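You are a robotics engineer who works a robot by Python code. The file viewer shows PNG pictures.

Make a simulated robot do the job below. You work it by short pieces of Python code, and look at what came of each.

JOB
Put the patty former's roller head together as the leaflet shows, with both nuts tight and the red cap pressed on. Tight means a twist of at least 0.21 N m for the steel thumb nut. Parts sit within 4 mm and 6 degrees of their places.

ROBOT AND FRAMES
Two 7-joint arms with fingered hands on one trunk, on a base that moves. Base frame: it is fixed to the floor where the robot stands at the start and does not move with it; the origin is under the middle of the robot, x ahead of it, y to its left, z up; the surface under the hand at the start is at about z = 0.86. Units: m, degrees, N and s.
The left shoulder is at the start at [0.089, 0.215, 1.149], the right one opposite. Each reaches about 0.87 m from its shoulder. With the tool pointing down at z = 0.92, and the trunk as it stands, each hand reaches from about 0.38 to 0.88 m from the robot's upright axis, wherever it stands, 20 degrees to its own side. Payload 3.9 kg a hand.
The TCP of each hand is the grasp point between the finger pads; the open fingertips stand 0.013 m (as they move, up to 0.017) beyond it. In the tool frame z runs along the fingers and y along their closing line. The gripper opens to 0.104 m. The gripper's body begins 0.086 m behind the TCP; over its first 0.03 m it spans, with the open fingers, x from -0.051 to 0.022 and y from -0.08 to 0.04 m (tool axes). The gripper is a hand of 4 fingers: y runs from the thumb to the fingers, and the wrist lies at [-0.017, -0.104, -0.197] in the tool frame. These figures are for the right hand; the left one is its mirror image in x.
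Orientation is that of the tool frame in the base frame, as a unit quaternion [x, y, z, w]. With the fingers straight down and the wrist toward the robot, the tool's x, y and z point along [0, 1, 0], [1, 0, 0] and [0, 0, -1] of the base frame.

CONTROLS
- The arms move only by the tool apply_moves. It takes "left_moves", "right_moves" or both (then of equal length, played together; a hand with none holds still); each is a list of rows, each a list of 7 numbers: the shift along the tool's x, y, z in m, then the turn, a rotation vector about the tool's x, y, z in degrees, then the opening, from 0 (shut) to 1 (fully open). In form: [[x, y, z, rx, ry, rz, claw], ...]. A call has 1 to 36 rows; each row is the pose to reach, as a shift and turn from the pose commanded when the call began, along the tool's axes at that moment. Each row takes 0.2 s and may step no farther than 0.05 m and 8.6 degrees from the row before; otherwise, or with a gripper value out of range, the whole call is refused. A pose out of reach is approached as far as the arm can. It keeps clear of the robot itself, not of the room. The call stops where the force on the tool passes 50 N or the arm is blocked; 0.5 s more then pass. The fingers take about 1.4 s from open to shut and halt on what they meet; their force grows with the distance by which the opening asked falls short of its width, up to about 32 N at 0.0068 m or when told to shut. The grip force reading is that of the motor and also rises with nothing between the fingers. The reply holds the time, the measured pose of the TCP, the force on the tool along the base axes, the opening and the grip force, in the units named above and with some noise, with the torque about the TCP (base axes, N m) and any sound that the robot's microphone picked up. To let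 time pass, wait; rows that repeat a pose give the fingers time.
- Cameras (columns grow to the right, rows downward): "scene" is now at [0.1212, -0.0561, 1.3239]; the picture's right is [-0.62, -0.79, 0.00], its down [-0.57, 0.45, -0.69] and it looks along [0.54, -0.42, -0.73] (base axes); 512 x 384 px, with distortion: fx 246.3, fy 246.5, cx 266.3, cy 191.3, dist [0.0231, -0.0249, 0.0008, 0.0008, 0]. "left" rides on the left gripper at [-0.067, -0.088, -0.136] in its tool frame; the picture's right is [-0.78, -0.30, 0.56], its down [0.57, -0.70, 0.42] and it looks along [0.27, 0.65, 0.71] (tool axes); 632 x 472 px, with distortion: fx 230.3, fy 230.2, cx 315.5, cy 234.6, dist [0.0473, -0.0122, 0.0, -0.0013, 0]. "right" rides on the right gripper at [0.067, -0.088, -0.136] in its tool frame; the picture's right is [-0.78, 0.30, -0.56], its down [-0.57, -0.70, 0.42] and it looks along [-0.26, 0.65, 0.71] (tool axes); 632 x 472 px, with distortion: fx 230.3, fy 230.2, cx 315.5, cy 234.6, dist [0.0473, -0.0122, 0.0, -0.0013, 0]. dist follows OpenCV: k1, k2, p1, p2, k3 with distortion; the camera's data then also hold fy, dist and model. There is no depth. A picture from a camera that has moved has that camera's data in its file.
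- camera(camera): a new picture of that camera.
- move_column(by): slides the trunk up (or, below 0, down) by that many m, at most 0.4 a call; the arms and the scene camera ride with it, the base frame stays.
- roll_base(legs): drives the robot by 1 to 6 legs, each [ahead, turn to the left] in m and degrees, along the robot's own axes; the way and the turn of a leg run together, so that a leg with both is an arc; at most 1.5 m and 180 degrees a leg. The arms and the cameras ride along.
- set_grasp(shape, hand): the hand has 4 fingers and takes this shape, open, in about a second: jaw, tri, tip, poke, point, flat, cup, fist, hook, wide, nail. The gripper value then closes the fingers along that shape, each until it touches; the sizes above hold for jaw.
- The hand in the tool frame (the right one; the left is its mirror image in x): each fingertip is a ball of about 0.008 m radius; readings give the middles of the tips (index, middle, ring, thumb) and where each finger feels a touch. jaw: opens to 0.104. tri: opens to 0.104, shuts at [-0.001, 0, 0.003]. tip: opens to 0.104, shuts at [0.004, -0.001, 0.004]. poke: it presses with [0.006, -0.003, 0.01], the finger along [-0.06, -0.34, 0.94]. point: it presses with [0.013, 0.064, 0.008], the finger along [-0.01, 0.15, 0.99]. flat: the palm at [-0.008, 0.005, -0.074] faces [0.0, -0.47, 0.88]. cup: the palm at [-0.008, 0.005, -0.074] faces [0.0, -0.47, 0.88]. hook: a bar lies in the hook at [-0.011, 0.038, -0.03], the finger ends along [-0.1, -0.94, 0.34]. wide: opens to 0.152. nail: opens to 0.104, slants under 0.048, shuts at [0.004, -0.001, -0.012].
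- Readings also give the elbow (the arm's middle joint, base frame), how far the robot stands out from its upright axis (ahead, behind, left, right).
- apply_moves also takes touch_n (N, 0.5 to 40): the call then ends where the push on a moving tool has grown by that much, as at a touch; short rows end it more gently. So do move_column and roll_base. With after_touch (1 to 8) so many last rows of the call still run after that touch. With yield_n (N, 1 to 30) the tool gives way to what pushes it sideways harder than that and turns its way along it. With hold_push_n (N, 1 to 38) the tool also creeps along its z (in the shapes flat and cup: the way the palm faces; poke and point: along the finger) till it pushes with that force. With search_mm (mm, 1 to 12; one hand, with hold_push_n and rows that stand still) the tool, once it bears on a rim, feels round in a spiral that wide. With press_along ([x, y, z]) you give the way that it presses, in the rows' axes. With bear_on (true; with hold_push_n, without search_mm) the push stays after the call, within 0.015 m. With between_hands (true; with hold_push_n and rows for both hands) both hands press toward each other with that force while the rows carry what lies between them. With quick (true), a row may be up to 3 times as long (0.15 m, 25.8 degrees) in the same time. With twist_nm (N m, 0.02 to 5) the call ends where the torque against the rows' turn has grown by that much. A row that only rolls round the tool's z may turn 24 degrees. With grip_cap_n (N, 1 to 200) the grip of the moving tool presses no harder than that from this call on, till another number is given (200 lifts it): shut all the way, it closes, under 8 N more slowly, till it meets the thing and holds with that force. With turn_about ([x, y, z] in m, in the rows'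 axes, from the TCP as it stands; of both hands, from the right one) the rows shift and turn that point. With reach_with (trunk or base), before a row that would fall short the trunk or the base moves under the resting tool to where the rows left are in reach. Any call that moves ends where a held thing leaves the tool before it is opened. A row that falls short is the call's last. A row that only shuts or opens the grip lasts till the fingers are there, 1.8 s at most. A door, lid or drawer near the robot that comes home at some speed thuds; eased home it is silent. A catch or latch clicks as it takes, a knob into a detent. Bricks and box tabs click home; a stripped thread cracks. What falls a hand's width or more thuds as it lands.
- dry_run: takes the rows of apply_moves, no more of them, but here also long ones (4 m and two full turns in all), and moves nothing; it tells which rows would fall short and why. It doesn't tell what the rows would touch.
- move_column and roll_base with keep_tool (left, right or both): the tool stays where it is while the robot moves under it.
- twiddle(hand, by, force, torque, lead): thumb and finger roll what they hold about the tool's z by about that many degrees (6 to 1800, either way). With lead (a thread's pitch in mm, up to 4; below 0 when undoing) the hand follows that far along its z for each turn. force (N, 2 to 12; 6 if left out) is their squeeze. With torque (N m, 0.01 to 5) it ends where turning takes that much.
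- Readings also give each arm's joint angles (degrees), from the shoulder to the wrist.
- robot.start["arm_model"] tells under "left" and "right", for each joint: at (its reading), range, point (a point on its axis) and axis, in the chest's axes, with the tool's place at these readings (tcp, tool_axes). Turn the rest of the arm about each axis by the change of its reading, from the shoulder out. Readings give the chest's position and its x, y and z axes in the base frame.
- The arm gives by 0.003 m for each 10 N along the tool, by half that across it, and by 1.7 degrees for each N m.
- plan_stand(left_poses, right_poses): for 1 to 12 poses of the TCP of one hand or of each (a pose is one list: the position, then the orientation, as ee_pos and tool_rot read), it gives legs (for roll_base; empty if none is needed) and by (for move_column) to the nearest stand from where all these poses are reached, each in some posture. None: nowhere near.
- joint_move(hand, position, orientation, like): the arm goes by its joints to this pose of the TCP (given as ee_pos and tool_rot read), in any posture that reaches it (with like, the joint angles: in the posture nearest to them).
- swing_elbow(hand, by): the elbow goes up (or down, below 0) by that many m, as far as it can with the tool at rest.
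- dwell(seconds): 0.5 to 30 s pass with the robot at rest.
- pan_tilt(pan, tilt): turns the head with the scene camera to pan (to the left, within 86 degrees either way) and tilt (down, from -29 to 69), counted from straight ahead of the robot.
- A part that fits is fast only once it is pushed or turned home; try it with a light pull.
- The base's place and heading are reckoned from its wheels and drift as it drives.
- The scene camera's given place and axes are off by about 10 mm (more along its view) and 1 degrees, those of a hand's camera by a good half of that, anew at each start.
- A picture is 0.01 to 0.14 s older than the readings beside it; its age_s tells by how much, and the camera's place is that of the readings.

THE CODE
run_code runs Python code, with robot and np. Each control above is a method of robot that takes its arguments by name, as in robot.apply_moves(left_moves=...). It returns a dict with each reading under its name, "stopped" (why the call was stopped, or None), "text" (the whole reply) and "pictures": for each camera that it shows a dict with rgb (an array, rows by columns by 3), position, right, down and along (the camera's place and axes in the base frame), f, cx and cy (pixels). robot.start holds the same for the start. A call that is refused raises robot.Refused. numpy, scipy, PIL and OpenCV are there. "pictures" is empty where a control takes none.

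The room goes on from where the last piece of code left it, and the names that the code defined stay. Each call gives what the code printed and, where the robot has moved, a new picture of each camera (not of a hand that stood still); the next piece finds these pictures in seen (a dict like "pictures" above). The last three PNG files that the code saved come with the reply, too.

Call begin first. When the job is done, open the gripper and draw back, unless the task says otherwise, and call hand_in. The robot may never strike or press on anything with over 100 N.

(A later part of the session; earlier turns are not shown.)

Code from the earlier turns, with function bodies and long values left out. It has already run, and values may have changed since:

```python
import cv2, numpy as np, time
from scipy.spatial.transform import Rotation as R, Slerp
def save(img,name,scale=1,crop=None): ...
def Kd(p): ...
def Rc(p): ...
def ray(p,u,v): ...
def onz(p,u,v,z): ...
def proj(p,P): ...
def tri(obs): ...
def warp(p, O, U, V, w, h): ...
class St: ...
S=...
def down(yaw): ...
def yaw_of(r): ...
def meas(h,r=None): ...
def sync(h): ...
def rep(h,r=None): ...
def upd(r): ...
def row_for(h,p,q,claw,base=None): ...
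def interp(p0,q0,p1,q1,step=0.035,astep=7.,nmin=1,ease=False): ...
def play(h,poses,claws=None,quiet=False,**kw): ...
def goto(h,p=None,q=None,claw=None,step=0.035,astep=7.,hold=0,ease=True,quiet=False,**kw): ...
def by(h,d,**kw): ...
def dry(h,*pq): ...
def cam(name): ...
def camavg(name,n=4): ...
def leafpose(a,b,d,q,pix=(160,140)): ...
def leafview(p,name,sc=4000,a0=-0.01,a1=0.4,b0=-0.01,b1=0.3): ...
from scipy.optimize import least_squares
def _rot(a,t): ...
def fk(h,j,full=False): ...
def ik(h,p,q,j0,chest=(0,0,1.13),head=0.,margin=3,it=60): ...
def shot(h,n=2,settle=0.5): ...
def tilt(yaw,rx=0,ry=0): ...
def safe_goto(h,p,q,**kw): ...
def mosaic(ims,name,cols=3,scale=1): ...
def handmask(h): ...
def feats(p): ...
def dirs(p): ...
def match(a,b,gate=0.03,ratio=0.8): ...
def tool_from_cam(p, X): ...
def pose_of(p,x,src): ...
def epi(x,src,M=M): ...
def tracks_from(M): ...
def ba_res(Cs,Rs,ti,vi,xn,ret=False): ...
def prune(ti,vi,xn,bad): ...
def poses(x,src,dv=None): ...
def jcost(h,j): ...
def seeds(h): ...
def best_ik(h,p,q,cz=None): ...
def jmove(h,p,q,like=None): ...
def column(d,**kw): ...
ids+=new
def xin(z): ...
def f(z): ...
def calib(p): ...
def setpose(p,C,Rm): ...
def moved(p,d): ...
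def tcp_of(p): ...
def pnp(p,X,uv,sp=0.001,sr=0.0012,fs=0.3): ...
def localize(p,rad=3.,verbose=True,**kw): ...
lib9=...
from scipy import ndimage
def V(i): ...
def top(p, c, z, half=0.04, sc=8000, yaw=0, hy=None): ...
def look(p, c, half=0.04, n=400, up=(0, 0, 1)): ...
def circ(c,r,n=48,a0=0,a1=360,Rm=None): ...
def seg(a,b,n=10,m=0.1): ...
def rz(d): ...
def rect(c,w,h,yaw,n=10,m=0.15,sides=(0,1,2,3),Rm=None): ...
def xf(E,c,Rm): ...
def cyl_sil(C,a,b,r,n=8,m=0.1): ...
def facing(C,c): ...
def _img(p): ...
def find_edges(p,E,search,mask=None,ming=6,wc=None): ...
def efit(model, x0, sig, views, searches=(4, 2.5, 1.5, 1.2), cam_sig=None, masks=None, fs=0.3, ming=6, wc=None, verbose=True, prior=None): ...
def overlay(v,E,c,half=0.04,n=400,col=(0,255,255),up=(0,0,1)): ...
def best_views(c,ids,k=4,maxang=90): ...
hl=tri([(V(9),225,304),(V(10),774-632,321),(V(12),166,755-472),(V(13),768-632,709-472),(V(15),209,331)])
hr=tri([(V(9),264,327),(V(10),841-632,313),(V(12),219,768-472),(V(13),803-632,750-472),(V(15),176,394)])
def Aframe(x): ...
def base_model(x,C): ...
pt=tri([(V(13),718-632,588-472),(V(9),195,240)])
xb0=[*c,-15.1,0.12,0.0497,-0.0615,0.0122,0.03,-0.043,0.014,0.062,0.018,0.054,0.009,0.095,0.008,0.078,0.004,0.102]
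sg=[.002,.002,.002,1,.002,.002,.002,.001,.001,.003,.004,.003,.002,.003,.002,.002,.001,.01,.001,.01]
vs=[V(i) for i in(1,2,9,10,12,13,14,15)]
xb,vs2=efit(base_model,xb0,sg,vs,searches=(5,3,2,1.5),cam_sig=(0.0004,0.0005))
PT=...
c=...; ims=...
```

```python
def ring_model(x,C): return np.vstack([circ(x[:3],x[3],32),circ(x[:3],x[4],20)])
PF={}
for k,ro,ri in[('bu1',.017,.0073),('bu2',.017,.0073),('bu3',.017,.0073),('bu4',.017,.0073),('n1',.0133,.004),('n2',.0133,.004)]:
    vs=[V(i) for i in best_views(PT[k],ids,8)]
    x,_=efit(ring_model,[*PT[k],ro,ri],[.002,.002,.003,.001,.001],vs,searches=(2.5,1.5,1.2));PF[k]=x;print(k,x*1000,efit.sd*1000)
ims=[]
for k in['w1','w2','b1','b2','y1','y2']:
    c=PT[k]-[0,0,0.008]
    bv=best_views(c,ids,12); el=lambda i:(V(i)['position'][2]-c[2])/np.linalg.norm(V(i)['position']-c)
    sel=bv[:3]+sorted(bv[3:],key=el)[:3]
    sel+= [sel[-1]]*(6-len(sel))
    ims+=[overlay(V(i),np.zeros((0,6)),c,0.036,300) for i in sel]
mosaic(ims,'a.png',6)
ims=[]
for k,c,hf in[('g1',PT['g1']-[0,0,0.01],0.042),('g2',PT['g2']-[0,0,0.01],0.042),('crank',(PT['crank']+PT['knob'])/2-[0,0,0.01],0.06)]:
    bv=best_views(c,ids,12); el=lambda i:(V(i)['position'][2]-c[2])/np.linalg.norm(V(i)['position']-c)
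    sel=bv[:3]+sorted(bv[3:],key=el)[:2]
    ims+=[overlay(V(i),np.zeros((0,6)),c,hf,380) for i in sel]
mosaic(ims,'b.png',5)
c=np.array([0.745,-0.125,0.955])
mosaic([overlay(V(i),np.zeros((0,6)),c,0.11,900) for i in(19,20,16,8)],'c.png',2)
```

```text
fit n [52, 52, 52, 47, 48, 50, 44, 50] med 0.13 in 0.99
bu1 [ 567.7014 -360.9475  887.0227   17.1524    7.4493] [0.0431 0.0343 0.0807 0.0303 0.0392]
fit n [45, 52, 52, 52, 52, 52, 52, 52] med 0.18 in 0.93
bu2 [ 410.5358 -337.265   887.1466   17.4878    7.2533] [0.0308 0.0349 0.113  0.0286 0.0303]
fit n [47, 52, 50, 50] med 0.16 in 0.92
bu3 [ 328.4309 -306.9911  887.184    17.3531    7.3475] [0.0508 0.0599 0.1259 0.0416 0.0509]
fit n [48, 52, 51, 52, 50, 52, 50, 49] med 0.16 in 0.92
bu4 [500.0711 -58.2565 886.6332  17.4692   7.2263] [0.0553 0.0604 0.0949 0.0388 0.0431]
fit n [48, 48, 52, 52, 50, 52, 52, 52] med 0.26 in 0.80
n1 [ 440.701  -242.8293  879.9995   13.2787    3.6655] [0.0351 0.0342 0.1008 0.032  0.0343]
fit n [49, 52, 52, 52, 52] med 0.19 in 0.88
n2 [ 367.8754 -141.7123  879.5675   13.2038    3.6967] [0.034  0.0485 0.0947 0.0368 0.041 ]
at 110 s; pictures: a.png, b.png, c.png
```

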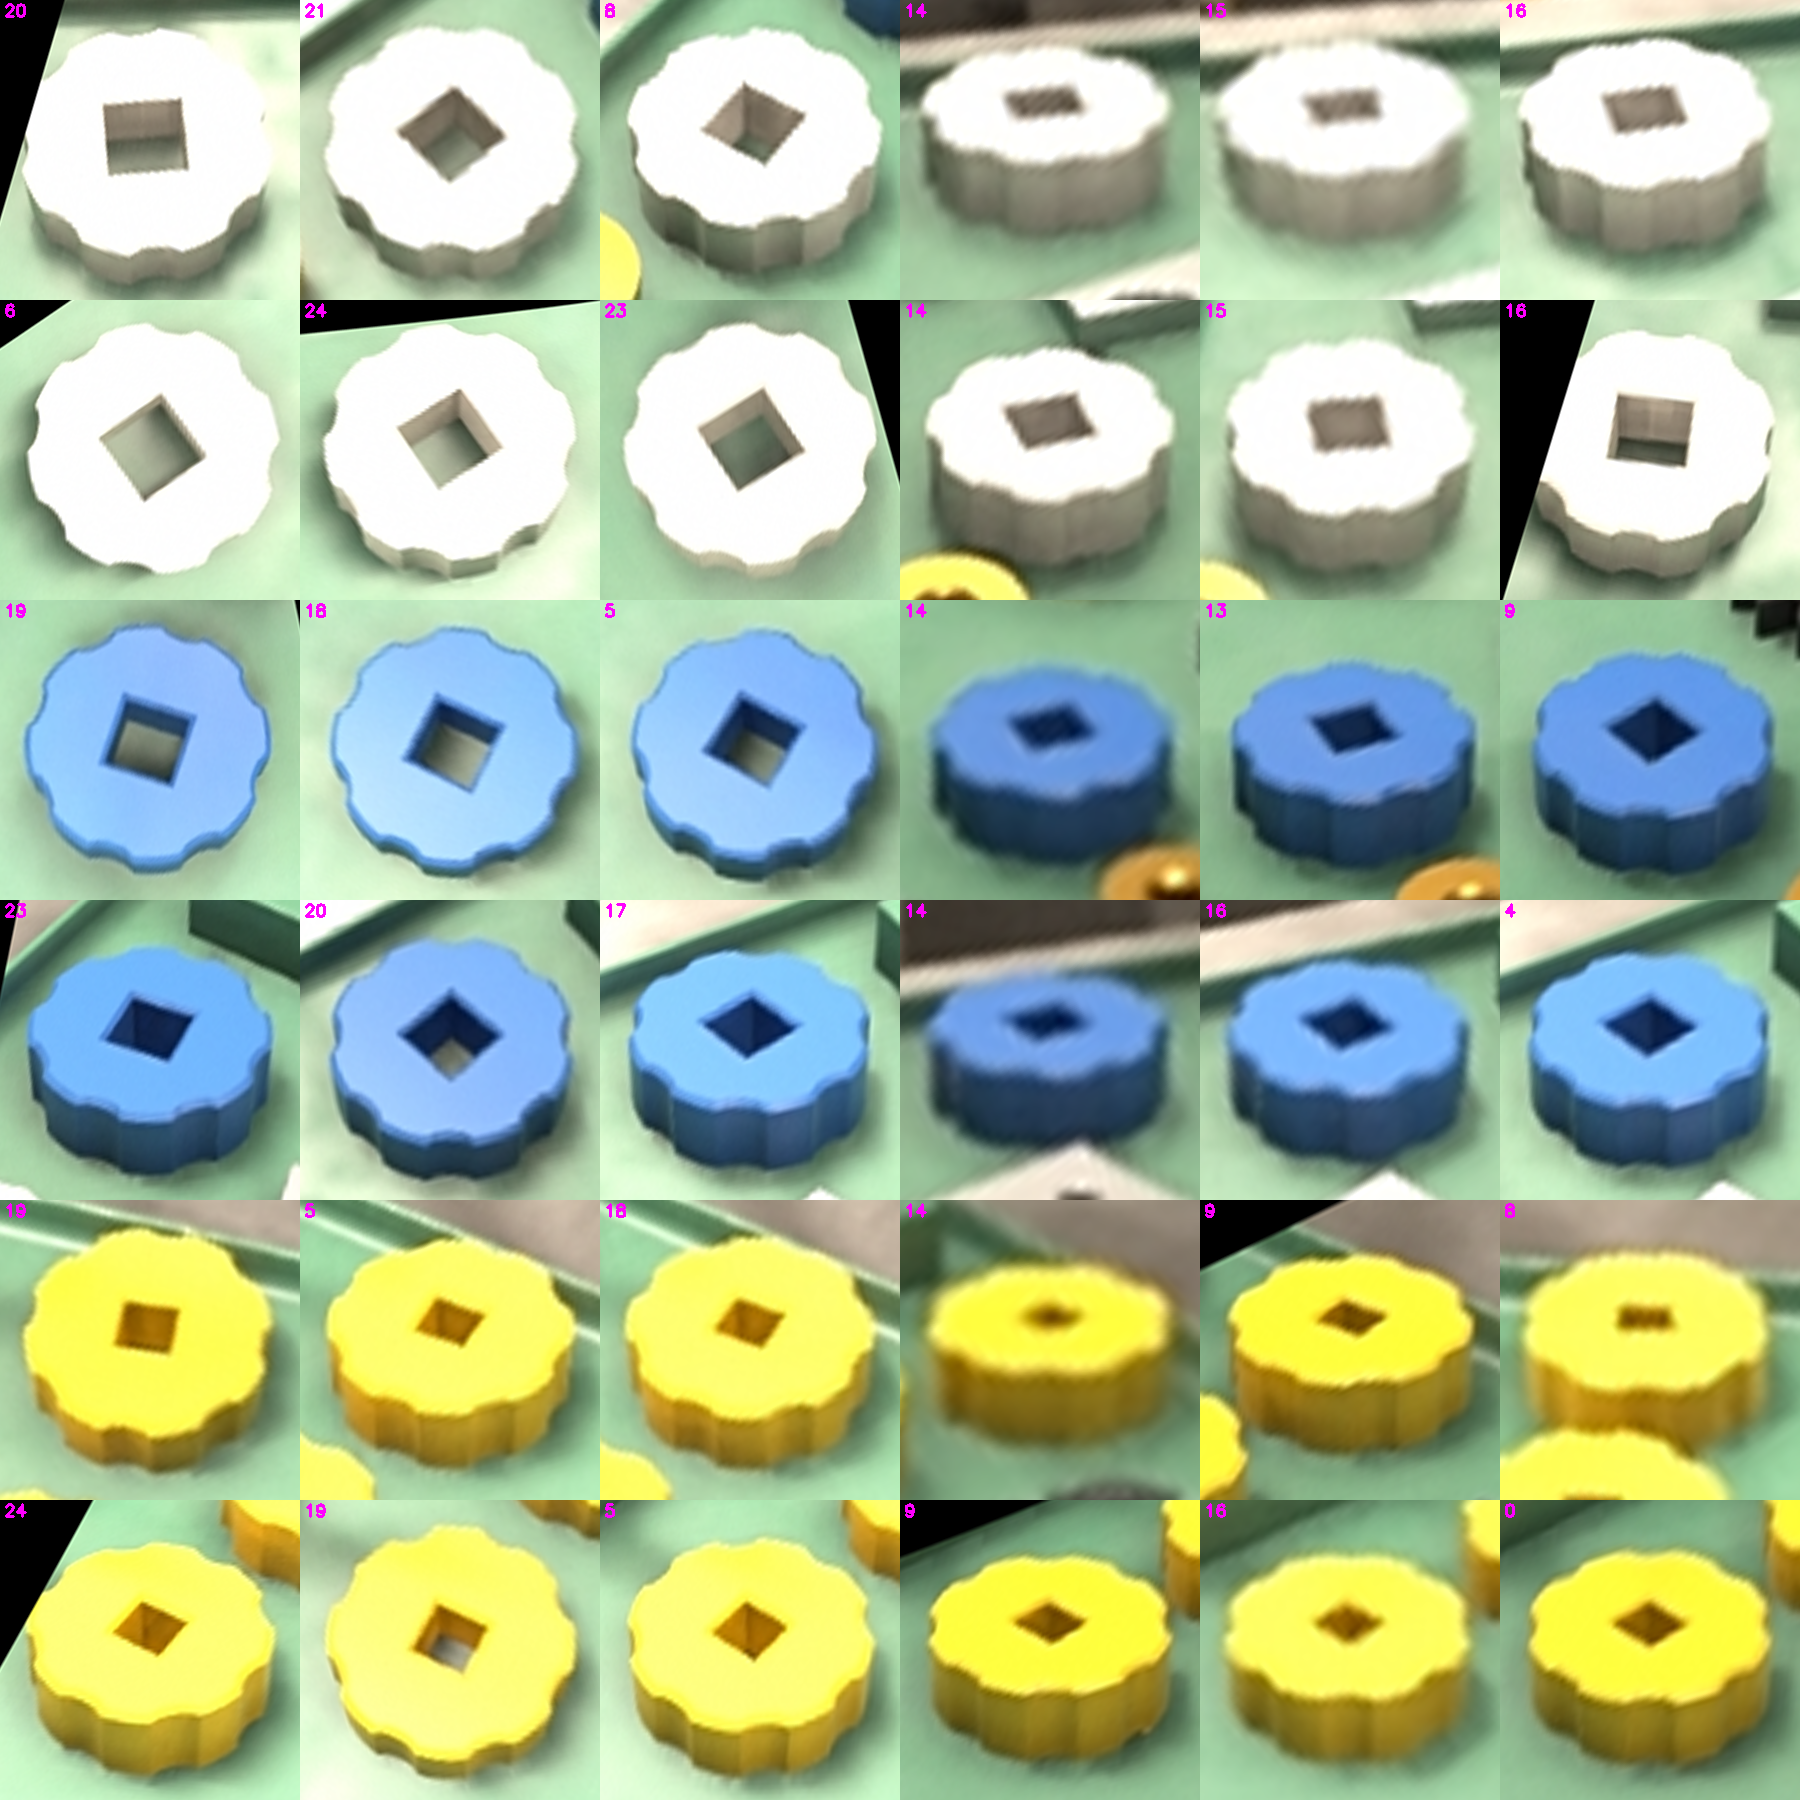

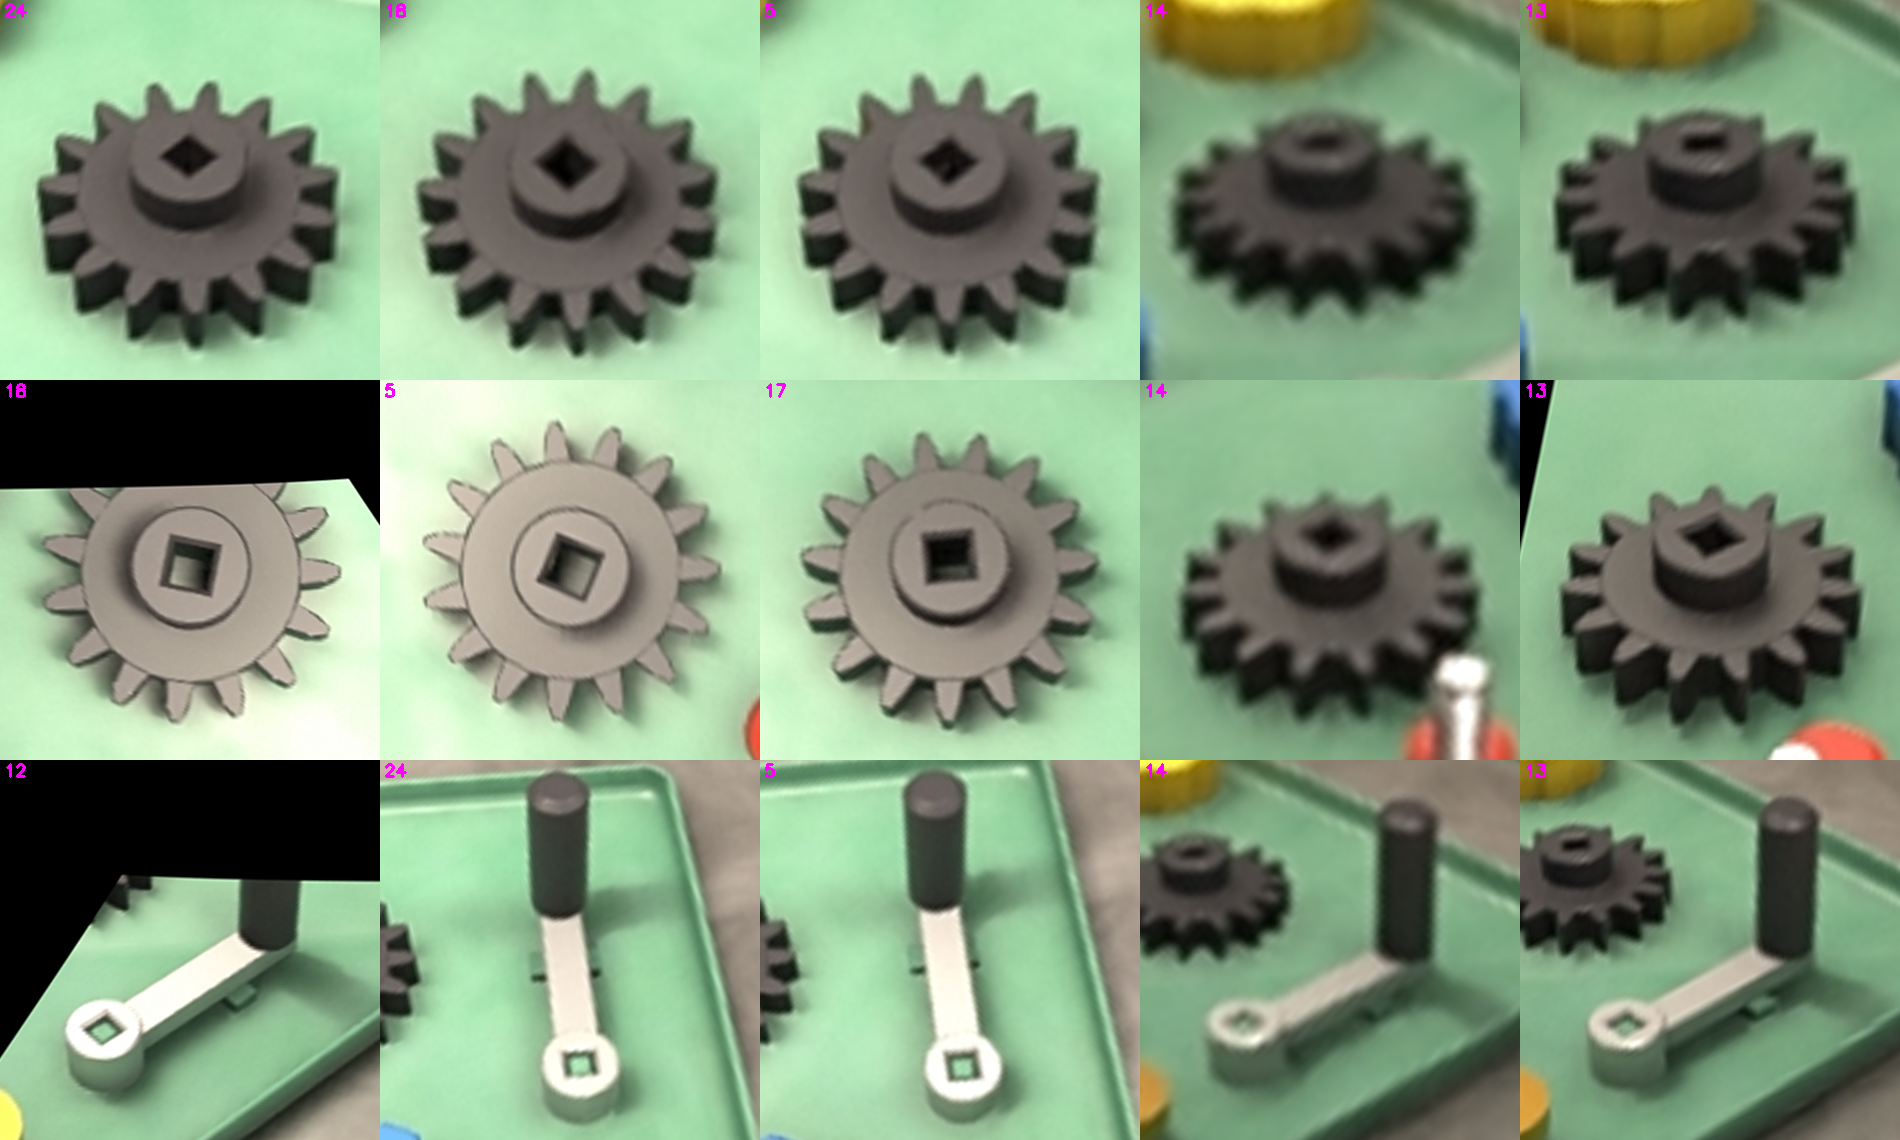

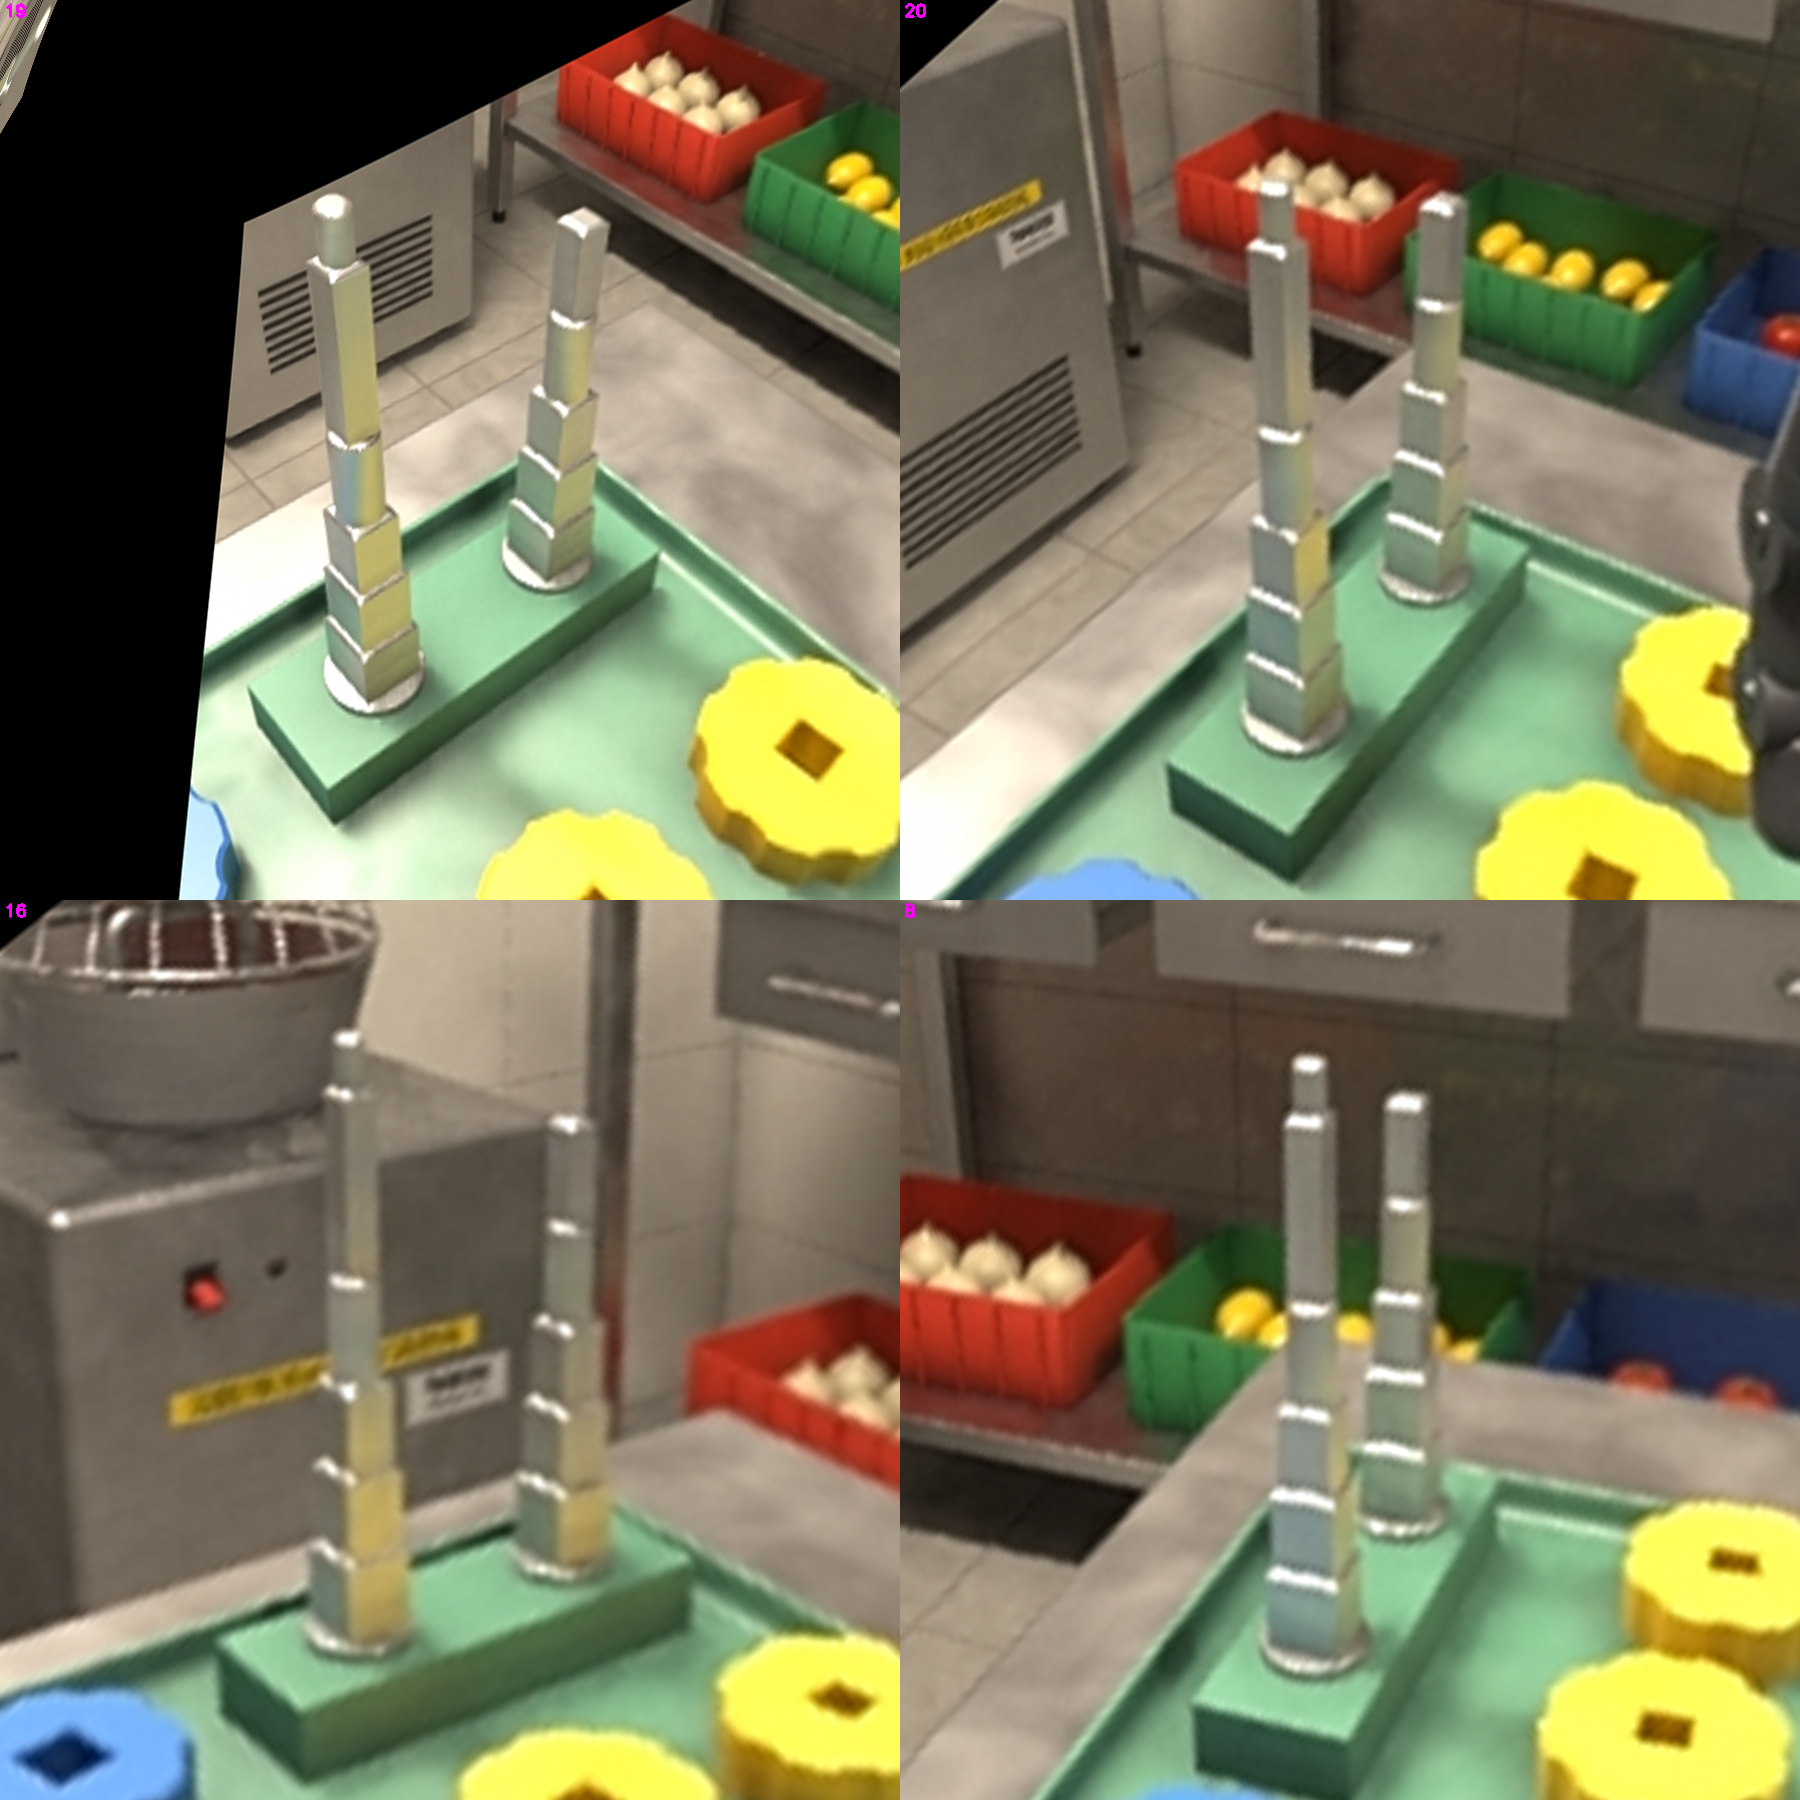

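```python
lib10 = r'''
def shape(h,s):
    r=upd(robot.set_grasp(shape=s,hand=h)); S.claw[h]=1.0; return r
def claw(h,c,quiet=False,**kw):
    p,q=S.cmd[h]
    return play(h,[(p,q)],[c],quiet=quiet,**kw)
'''
open('/workdir/lib10.py','w').write(lib10)
exec(lib10)
goto('right',[0.45,-0.30,1.08],down(-5))
robot.pan_tilt(pan=-20,tilt=35)
ims=[];ims2=[]
for s_ in('tri','tip','nail'):
    r=shape('right',s_);print(s_,r['right_gripper_width'],r['right_fingertips'])
    for c_ in(0.7,0.55,0.33,0.2,0.08):
        r=claw('right',c_,quiet=True);r=upd(robot.dwell(seconds=0.5));print('  ',c_,r['right_gripper_width'],r['right_grasp_force'],r['right_fingertips'])
        if c_ in(0.55,0.2): ims.append(cam('right')['rgb']);ims2.append(cam('scene')['rgb'])
mosaic(ims,'a.png',3)
mosaic([i[60:260,150:350] for i in ims2],'b.png',3,3)
```

```text
right t=113.0 pos [ 0.4514 -0.2999  1.0782] yaw -5.2 z [-0.003 -0.003 -1.   ] F [-0.2, 0.7, 0.2] T [0.05, -0.04, 0.0] w 0.0301 g 0.1 stop: None
tri 0.095 [[0.0123, 0.0577, 0.0029], [-0.0114, 0.0591, 0.0045], [-0.0304, -0.0068, -0.0498], [-0.0003, -0.0597, 0.0015]]
   0.7 0.0722 0.1 [[0.0119, 0.0435, 0.0038], [-0.0107, 0.0446, 0.0044], [-0.03, -0.0067, -0.0538], [0.0001, -0.0446, 0.0035]]
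   0.55 0.0563 0.1 [[0.01, 0.0356, 0.0045], [-0.0109, 0.0359, 0.0033], [-0.03, -0.0067, -0.0538], [0.0008, -0.0372, 0.0032]]
   0.33 0.0348 0.1 [[0.0092, 0.0251, 0.0042], [-0.0107, 0.0246, 0.0045], [-0.03, -0.0067, -0.0538], [-0.0002, -0.0267, 0.0024]]
   0.2 0.0181 0.0 [[0.0076, 0.0177, 0.0041], [-0.011, 0.0188, 0.004], [-0.03, -0.0067, -0.0538], [-0.0002, -0.0187, 0.0028]]
   0.08 0.0067 0.1 [[0.0078, 0.0121, 0.0042], [-0.0108, 0.0117, 0.004], [-0.0303, -0.007, -0.0543], [-0.0005, -0.0126, 0.0026]]
tip 0.1016 [[0.0117, 0.0541, 0.004], [-0.0106, -0.0042, -0.0424], [-0.0303, -0.007, -0.0543], [0.0001, -0.0605, 0.0005]]
   0.7 0.0715 0.0 [[0.0111, 0.0435, 0.0037], [-0.0113, -0.0032, -0.0445], [-0.0303, -0.007, -0.0543], [-0.0003, -0.0454, 0.0029]]
   0.55 0.0545 0.1 [[0.0103, 0.0349, 0.0035], [-0.0109, -0.0034, -0.0462], [-0.0303, -0.007, -0.0543], [-0.0008, -0.0365, 0.0019]]
   0.33 0.0345 0.2 [[0.0088, 0.0229, 0.0046], [-0.0114, -0.0037, -0.0464], [-0.0303, -0.007, -0.0543], [-0.0011, -0.0265, 0.0024]]
   0.2 0.0201 0.0 [[0.0086, 0.0173, 0.0042], [-0.0114, -0.0037, -0.0464], [-0.031, -0.0076, -0.0548], [-0.0001, -0.0189, 0.0031]]
   0.08 0.008 0.0 [[0.0086, 0.011, 0.004], [-0.0109, -0.003, -0.0461], [-0.031, -0.0076, -0.0548], [-0.0001, -0.0127, 0.003]]
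nail 0.0936 [[0.0114, 0.053, 0.0053], [-0.0109, -0.003, -0.0461], [-0.031, -0.0076, -0.0548], [0.0003, -0.0588, 0.0011]]
   0.7 0.0764 0.1 [[0.0102, 0.0432, 0.0045], [-0.0109, -0.003, -0.0461], [-0.031, -0.0076, -0.0548], [0.0001, -0.0455, 0.0032]]
   0.55 0.057 0.0 [[0.0093, 0.0365, -0.0069], [-0.0109, -0.003, -0.0461], [-0.031, -0.0076, -0.0548], [0.0009, -0.0382, -0.0067]]
   0.33 0.0336 0.1 [[0.0087, 0.0242, -0.0106], [-0.011, -0.0033, -0.046], [-0.031, -0.0076, -0.0548], [0.0016, -0.0255, -0.0132]]
   0.2 0.0211 0.1 [[0.0095, 0.0172, -0.0119], [-0.0104, -0.0035, -0.0452], [-0.031, -0.0076, -0.0548], [0.0018, -0.0194, -0.0133]]
   0.08 0.0077 0.2 [[0.0077, 0.0113, -0.0121], [-0.0105, -0.0035, -0.0464], [-0.031, -0.0076, -0.0548], [0.0003, -0.0147, -0.0135]]
at 143 s; pictures: scene, right, a.png, b.png
```

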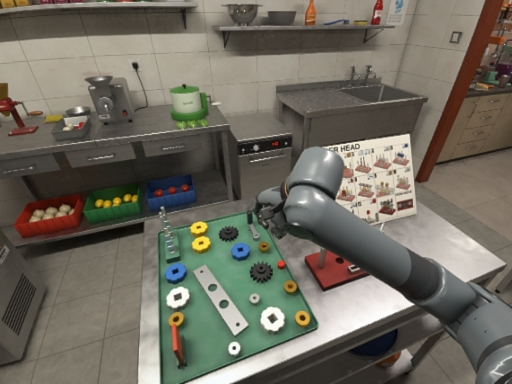

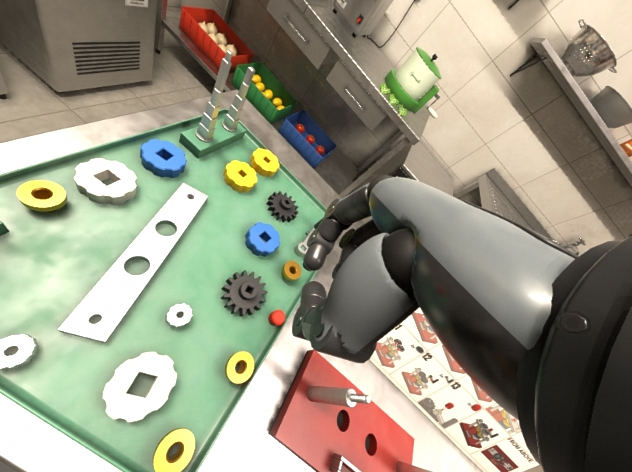

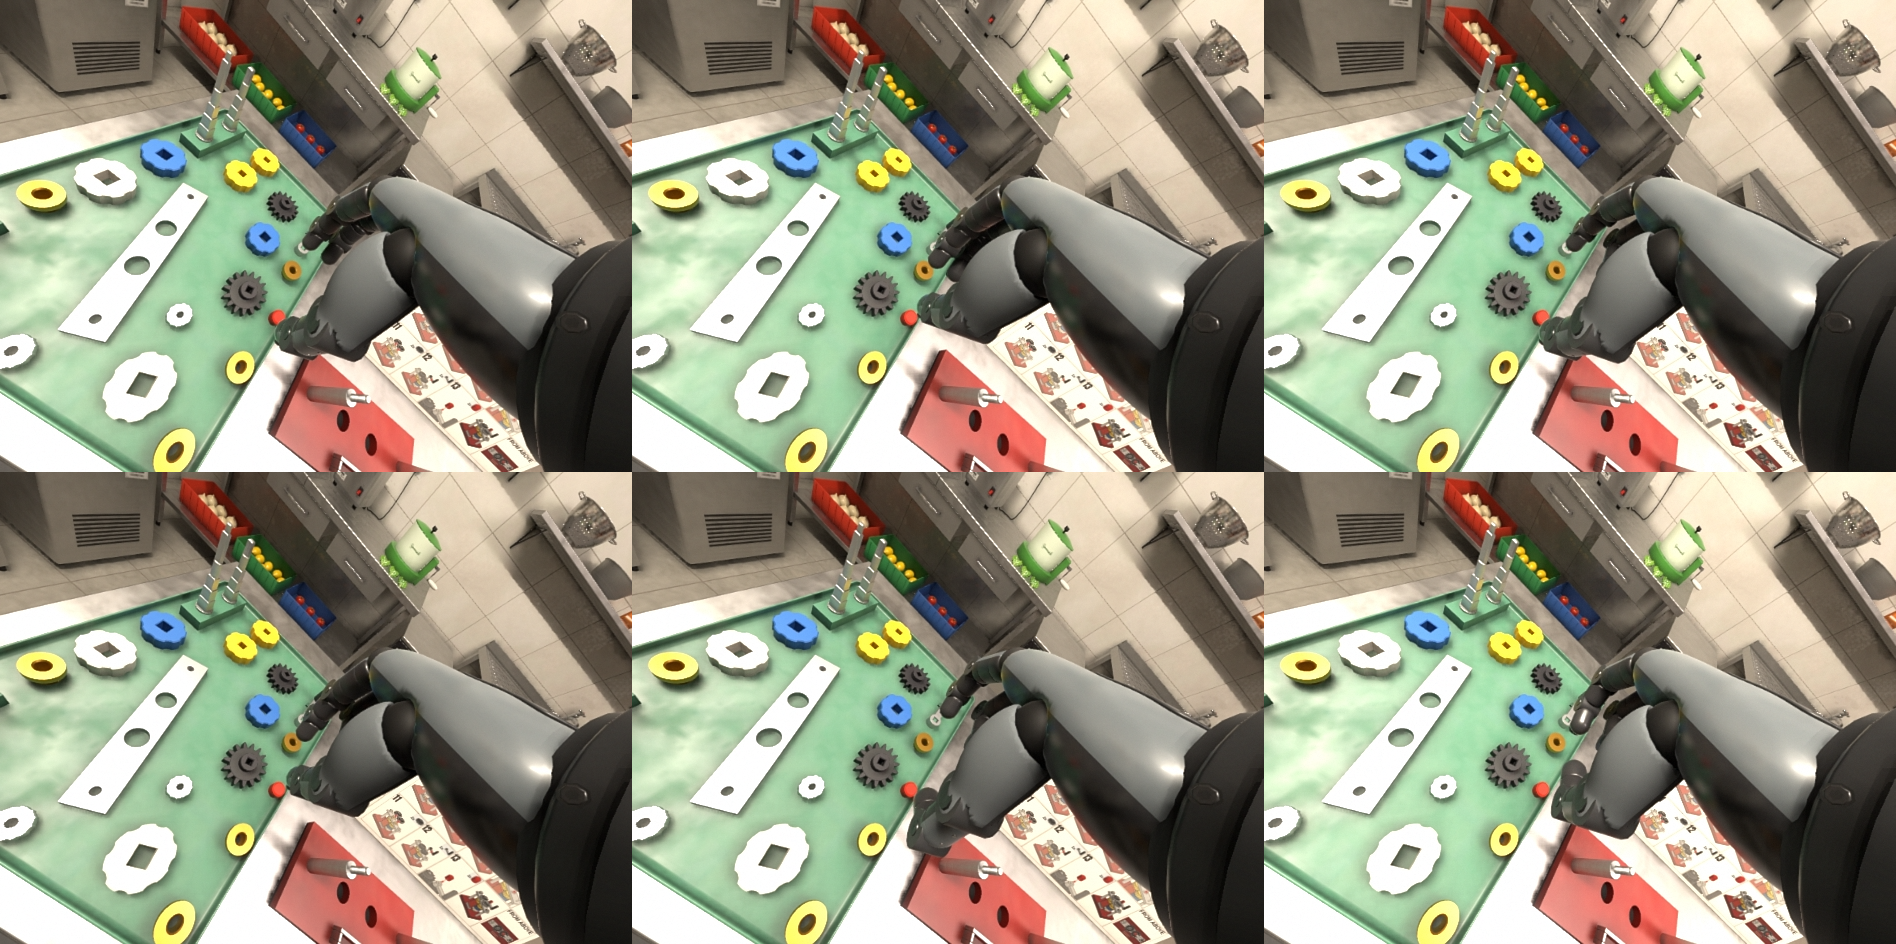

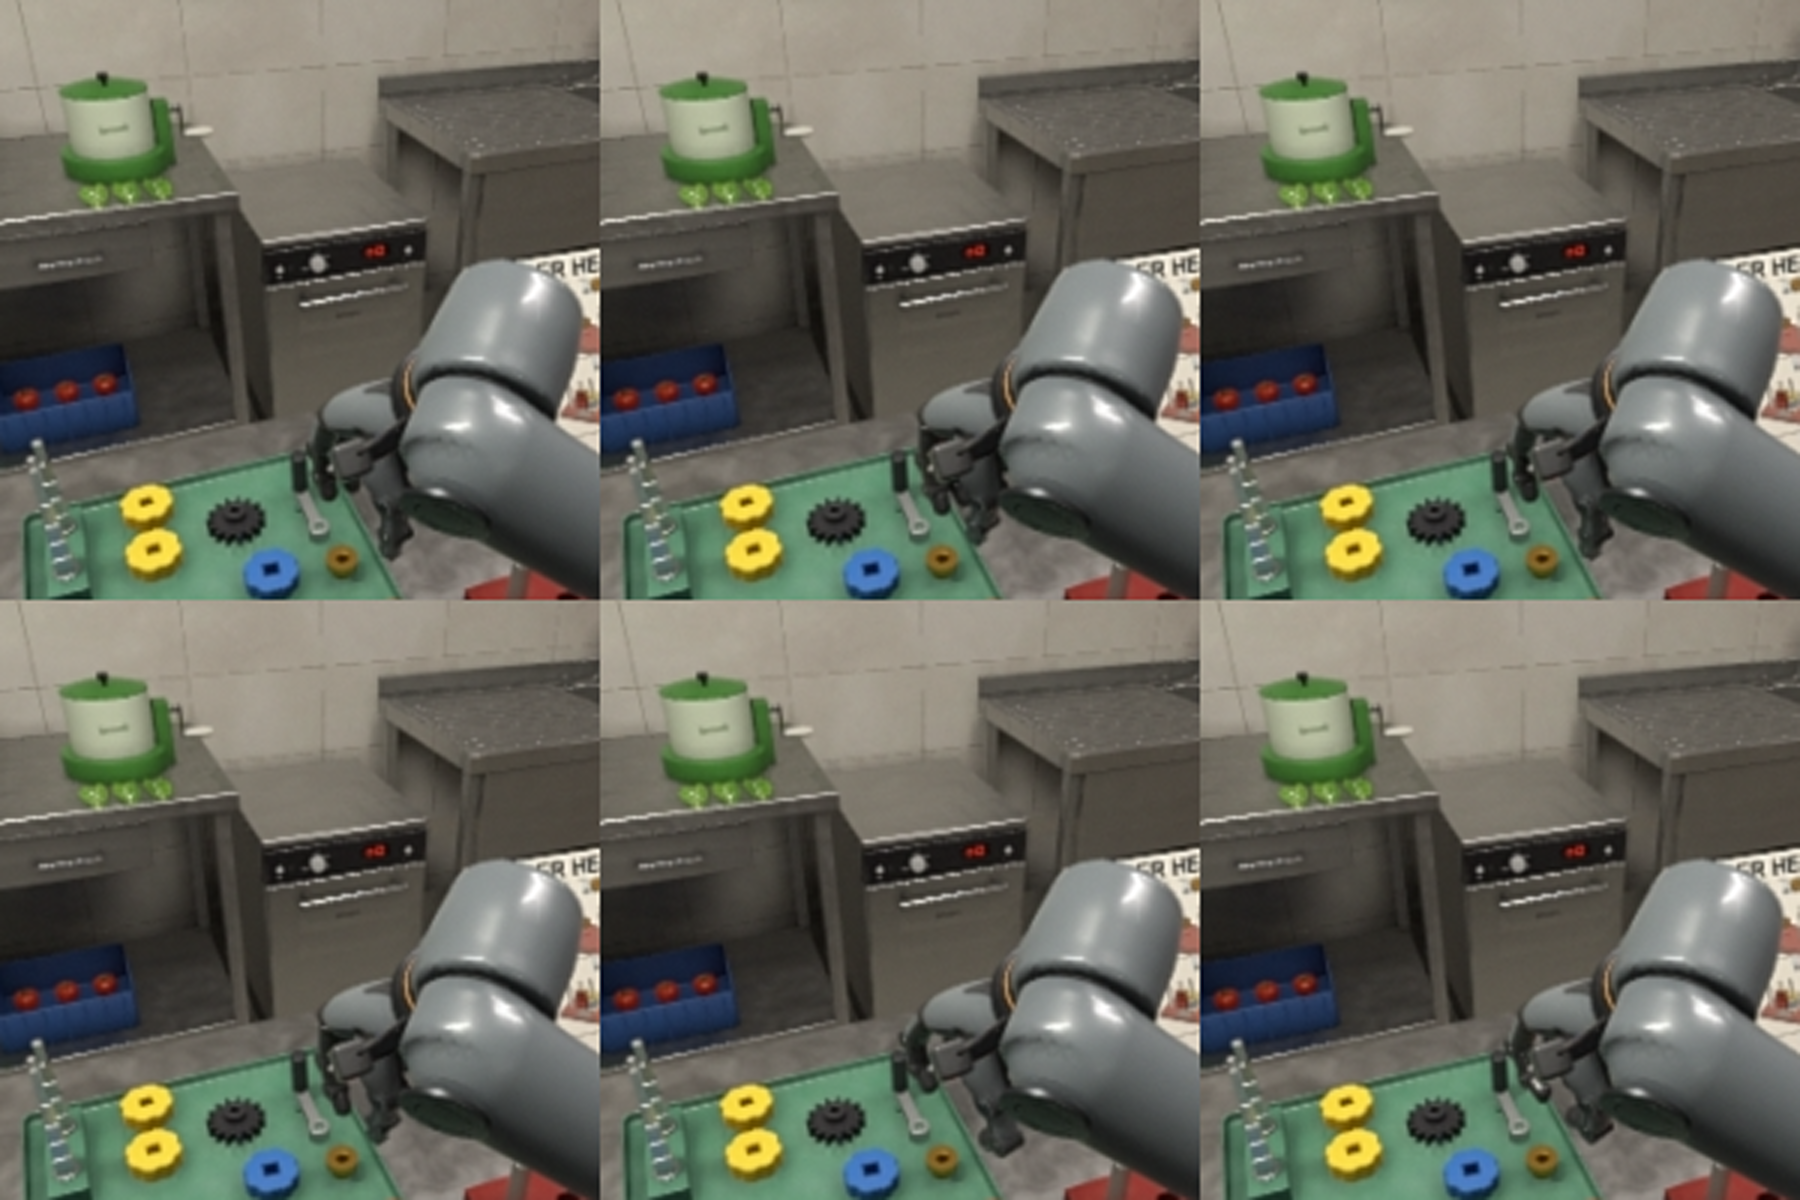

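```python
shape('right','tri');claw('right',0.55,quiet=True)
robot.pan_tilt(pan=-25,tilt=48)
goto('right',[0.38,-0.5,1.08],down(-15),quiet=True)
goto('right',[0.33,-0.66,1.06],down(-15),quiet=True)
print(S.last['left_joint angles'],S.cmd['left'][0])
claw('left',0.15,quiet=True)
lid=[]
planL=[([0.55,0.0,1.12],tilt(-15)),([0.56,-0.08,1.08],tilt(-40)),([0.55,-0.20,1.05],tilt(-60)),([0.50,-0.27,1.03],tilt(-70,-20,0)),([0.47,-0.28,1.03],tilt(-45,-25,0)),([0.50,-0.2,1.03],tilt(-20,0,0)),([0.50,-0.15,1.03],tilt(10,0,0)),([0.45,-0.05,1.06],tilt(-30,-15,15)),([0.45,-0.08,1.06],tilt(-80,0,0))]
for p,q in planL:
    if safe_goto('left',p,q,quiet=True) is not None: lid.append(shot('left')['id']); print(lid[-1],S.last['left_joint angles'],S.last['chest position'][2],(meas('left')[0]-p)*1000)
mosaic([S.shots[i]['rgb'] for i in lid],'a.png')
```

```text
[88.2, 112.9, -56.3, 117.2, -76.6, 77.8, -149.1] [0.5023 0.1506 1.2785]
26 [82.2, 78.3, -66.0, 115.3, -107.4, 72.7, -120.2] 1.2464 [-1.4 -2.8  0. ]
27 [78.3, 65.7, -67.8, 104.0, -104.7, 59.1, -144.7] 1.2464 [ 0.1 -4.1 -1.5]
28 [79.0, 44.6, -69.2, 85.8, -99.8, 54.1, -165.9] 1.2464 [-1.7  0.2 -1. ]
29 [72.3, 41.9, -70.0, 93.6, -114.1, 32.1, -161.0] 1.2467 [-0.8  2.1  1.9]
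30 [65.8, 32.2, -62.8, 108.4, -158.7, 63.6, -116.7] 1.2467 [-0.2 -2.   1.1]
31 [69.4, 32.7, -56.3, 98.9, -137.1, 88.4, -114.0] 1.2467 [-0.4 -0.5  2. ]
32 [76.0, 34.8, -63.7, 100.1, -133.9, 103.2, -83.6] 1.2494 [0.5 0.4 0.8]
33 [82.7, 65.8, -72.5, 139.2, -138.2, 85.3, -104.7] 1.2449 [-0.5 -0.2  1.3]
34 [150.3, 40.7, -146.8, 117.9, -145.8, -17.4, -81.0] 1.2449 [0.5 0.2 0.5]
at 178 s; pictures: scene, right, left, a.png
```

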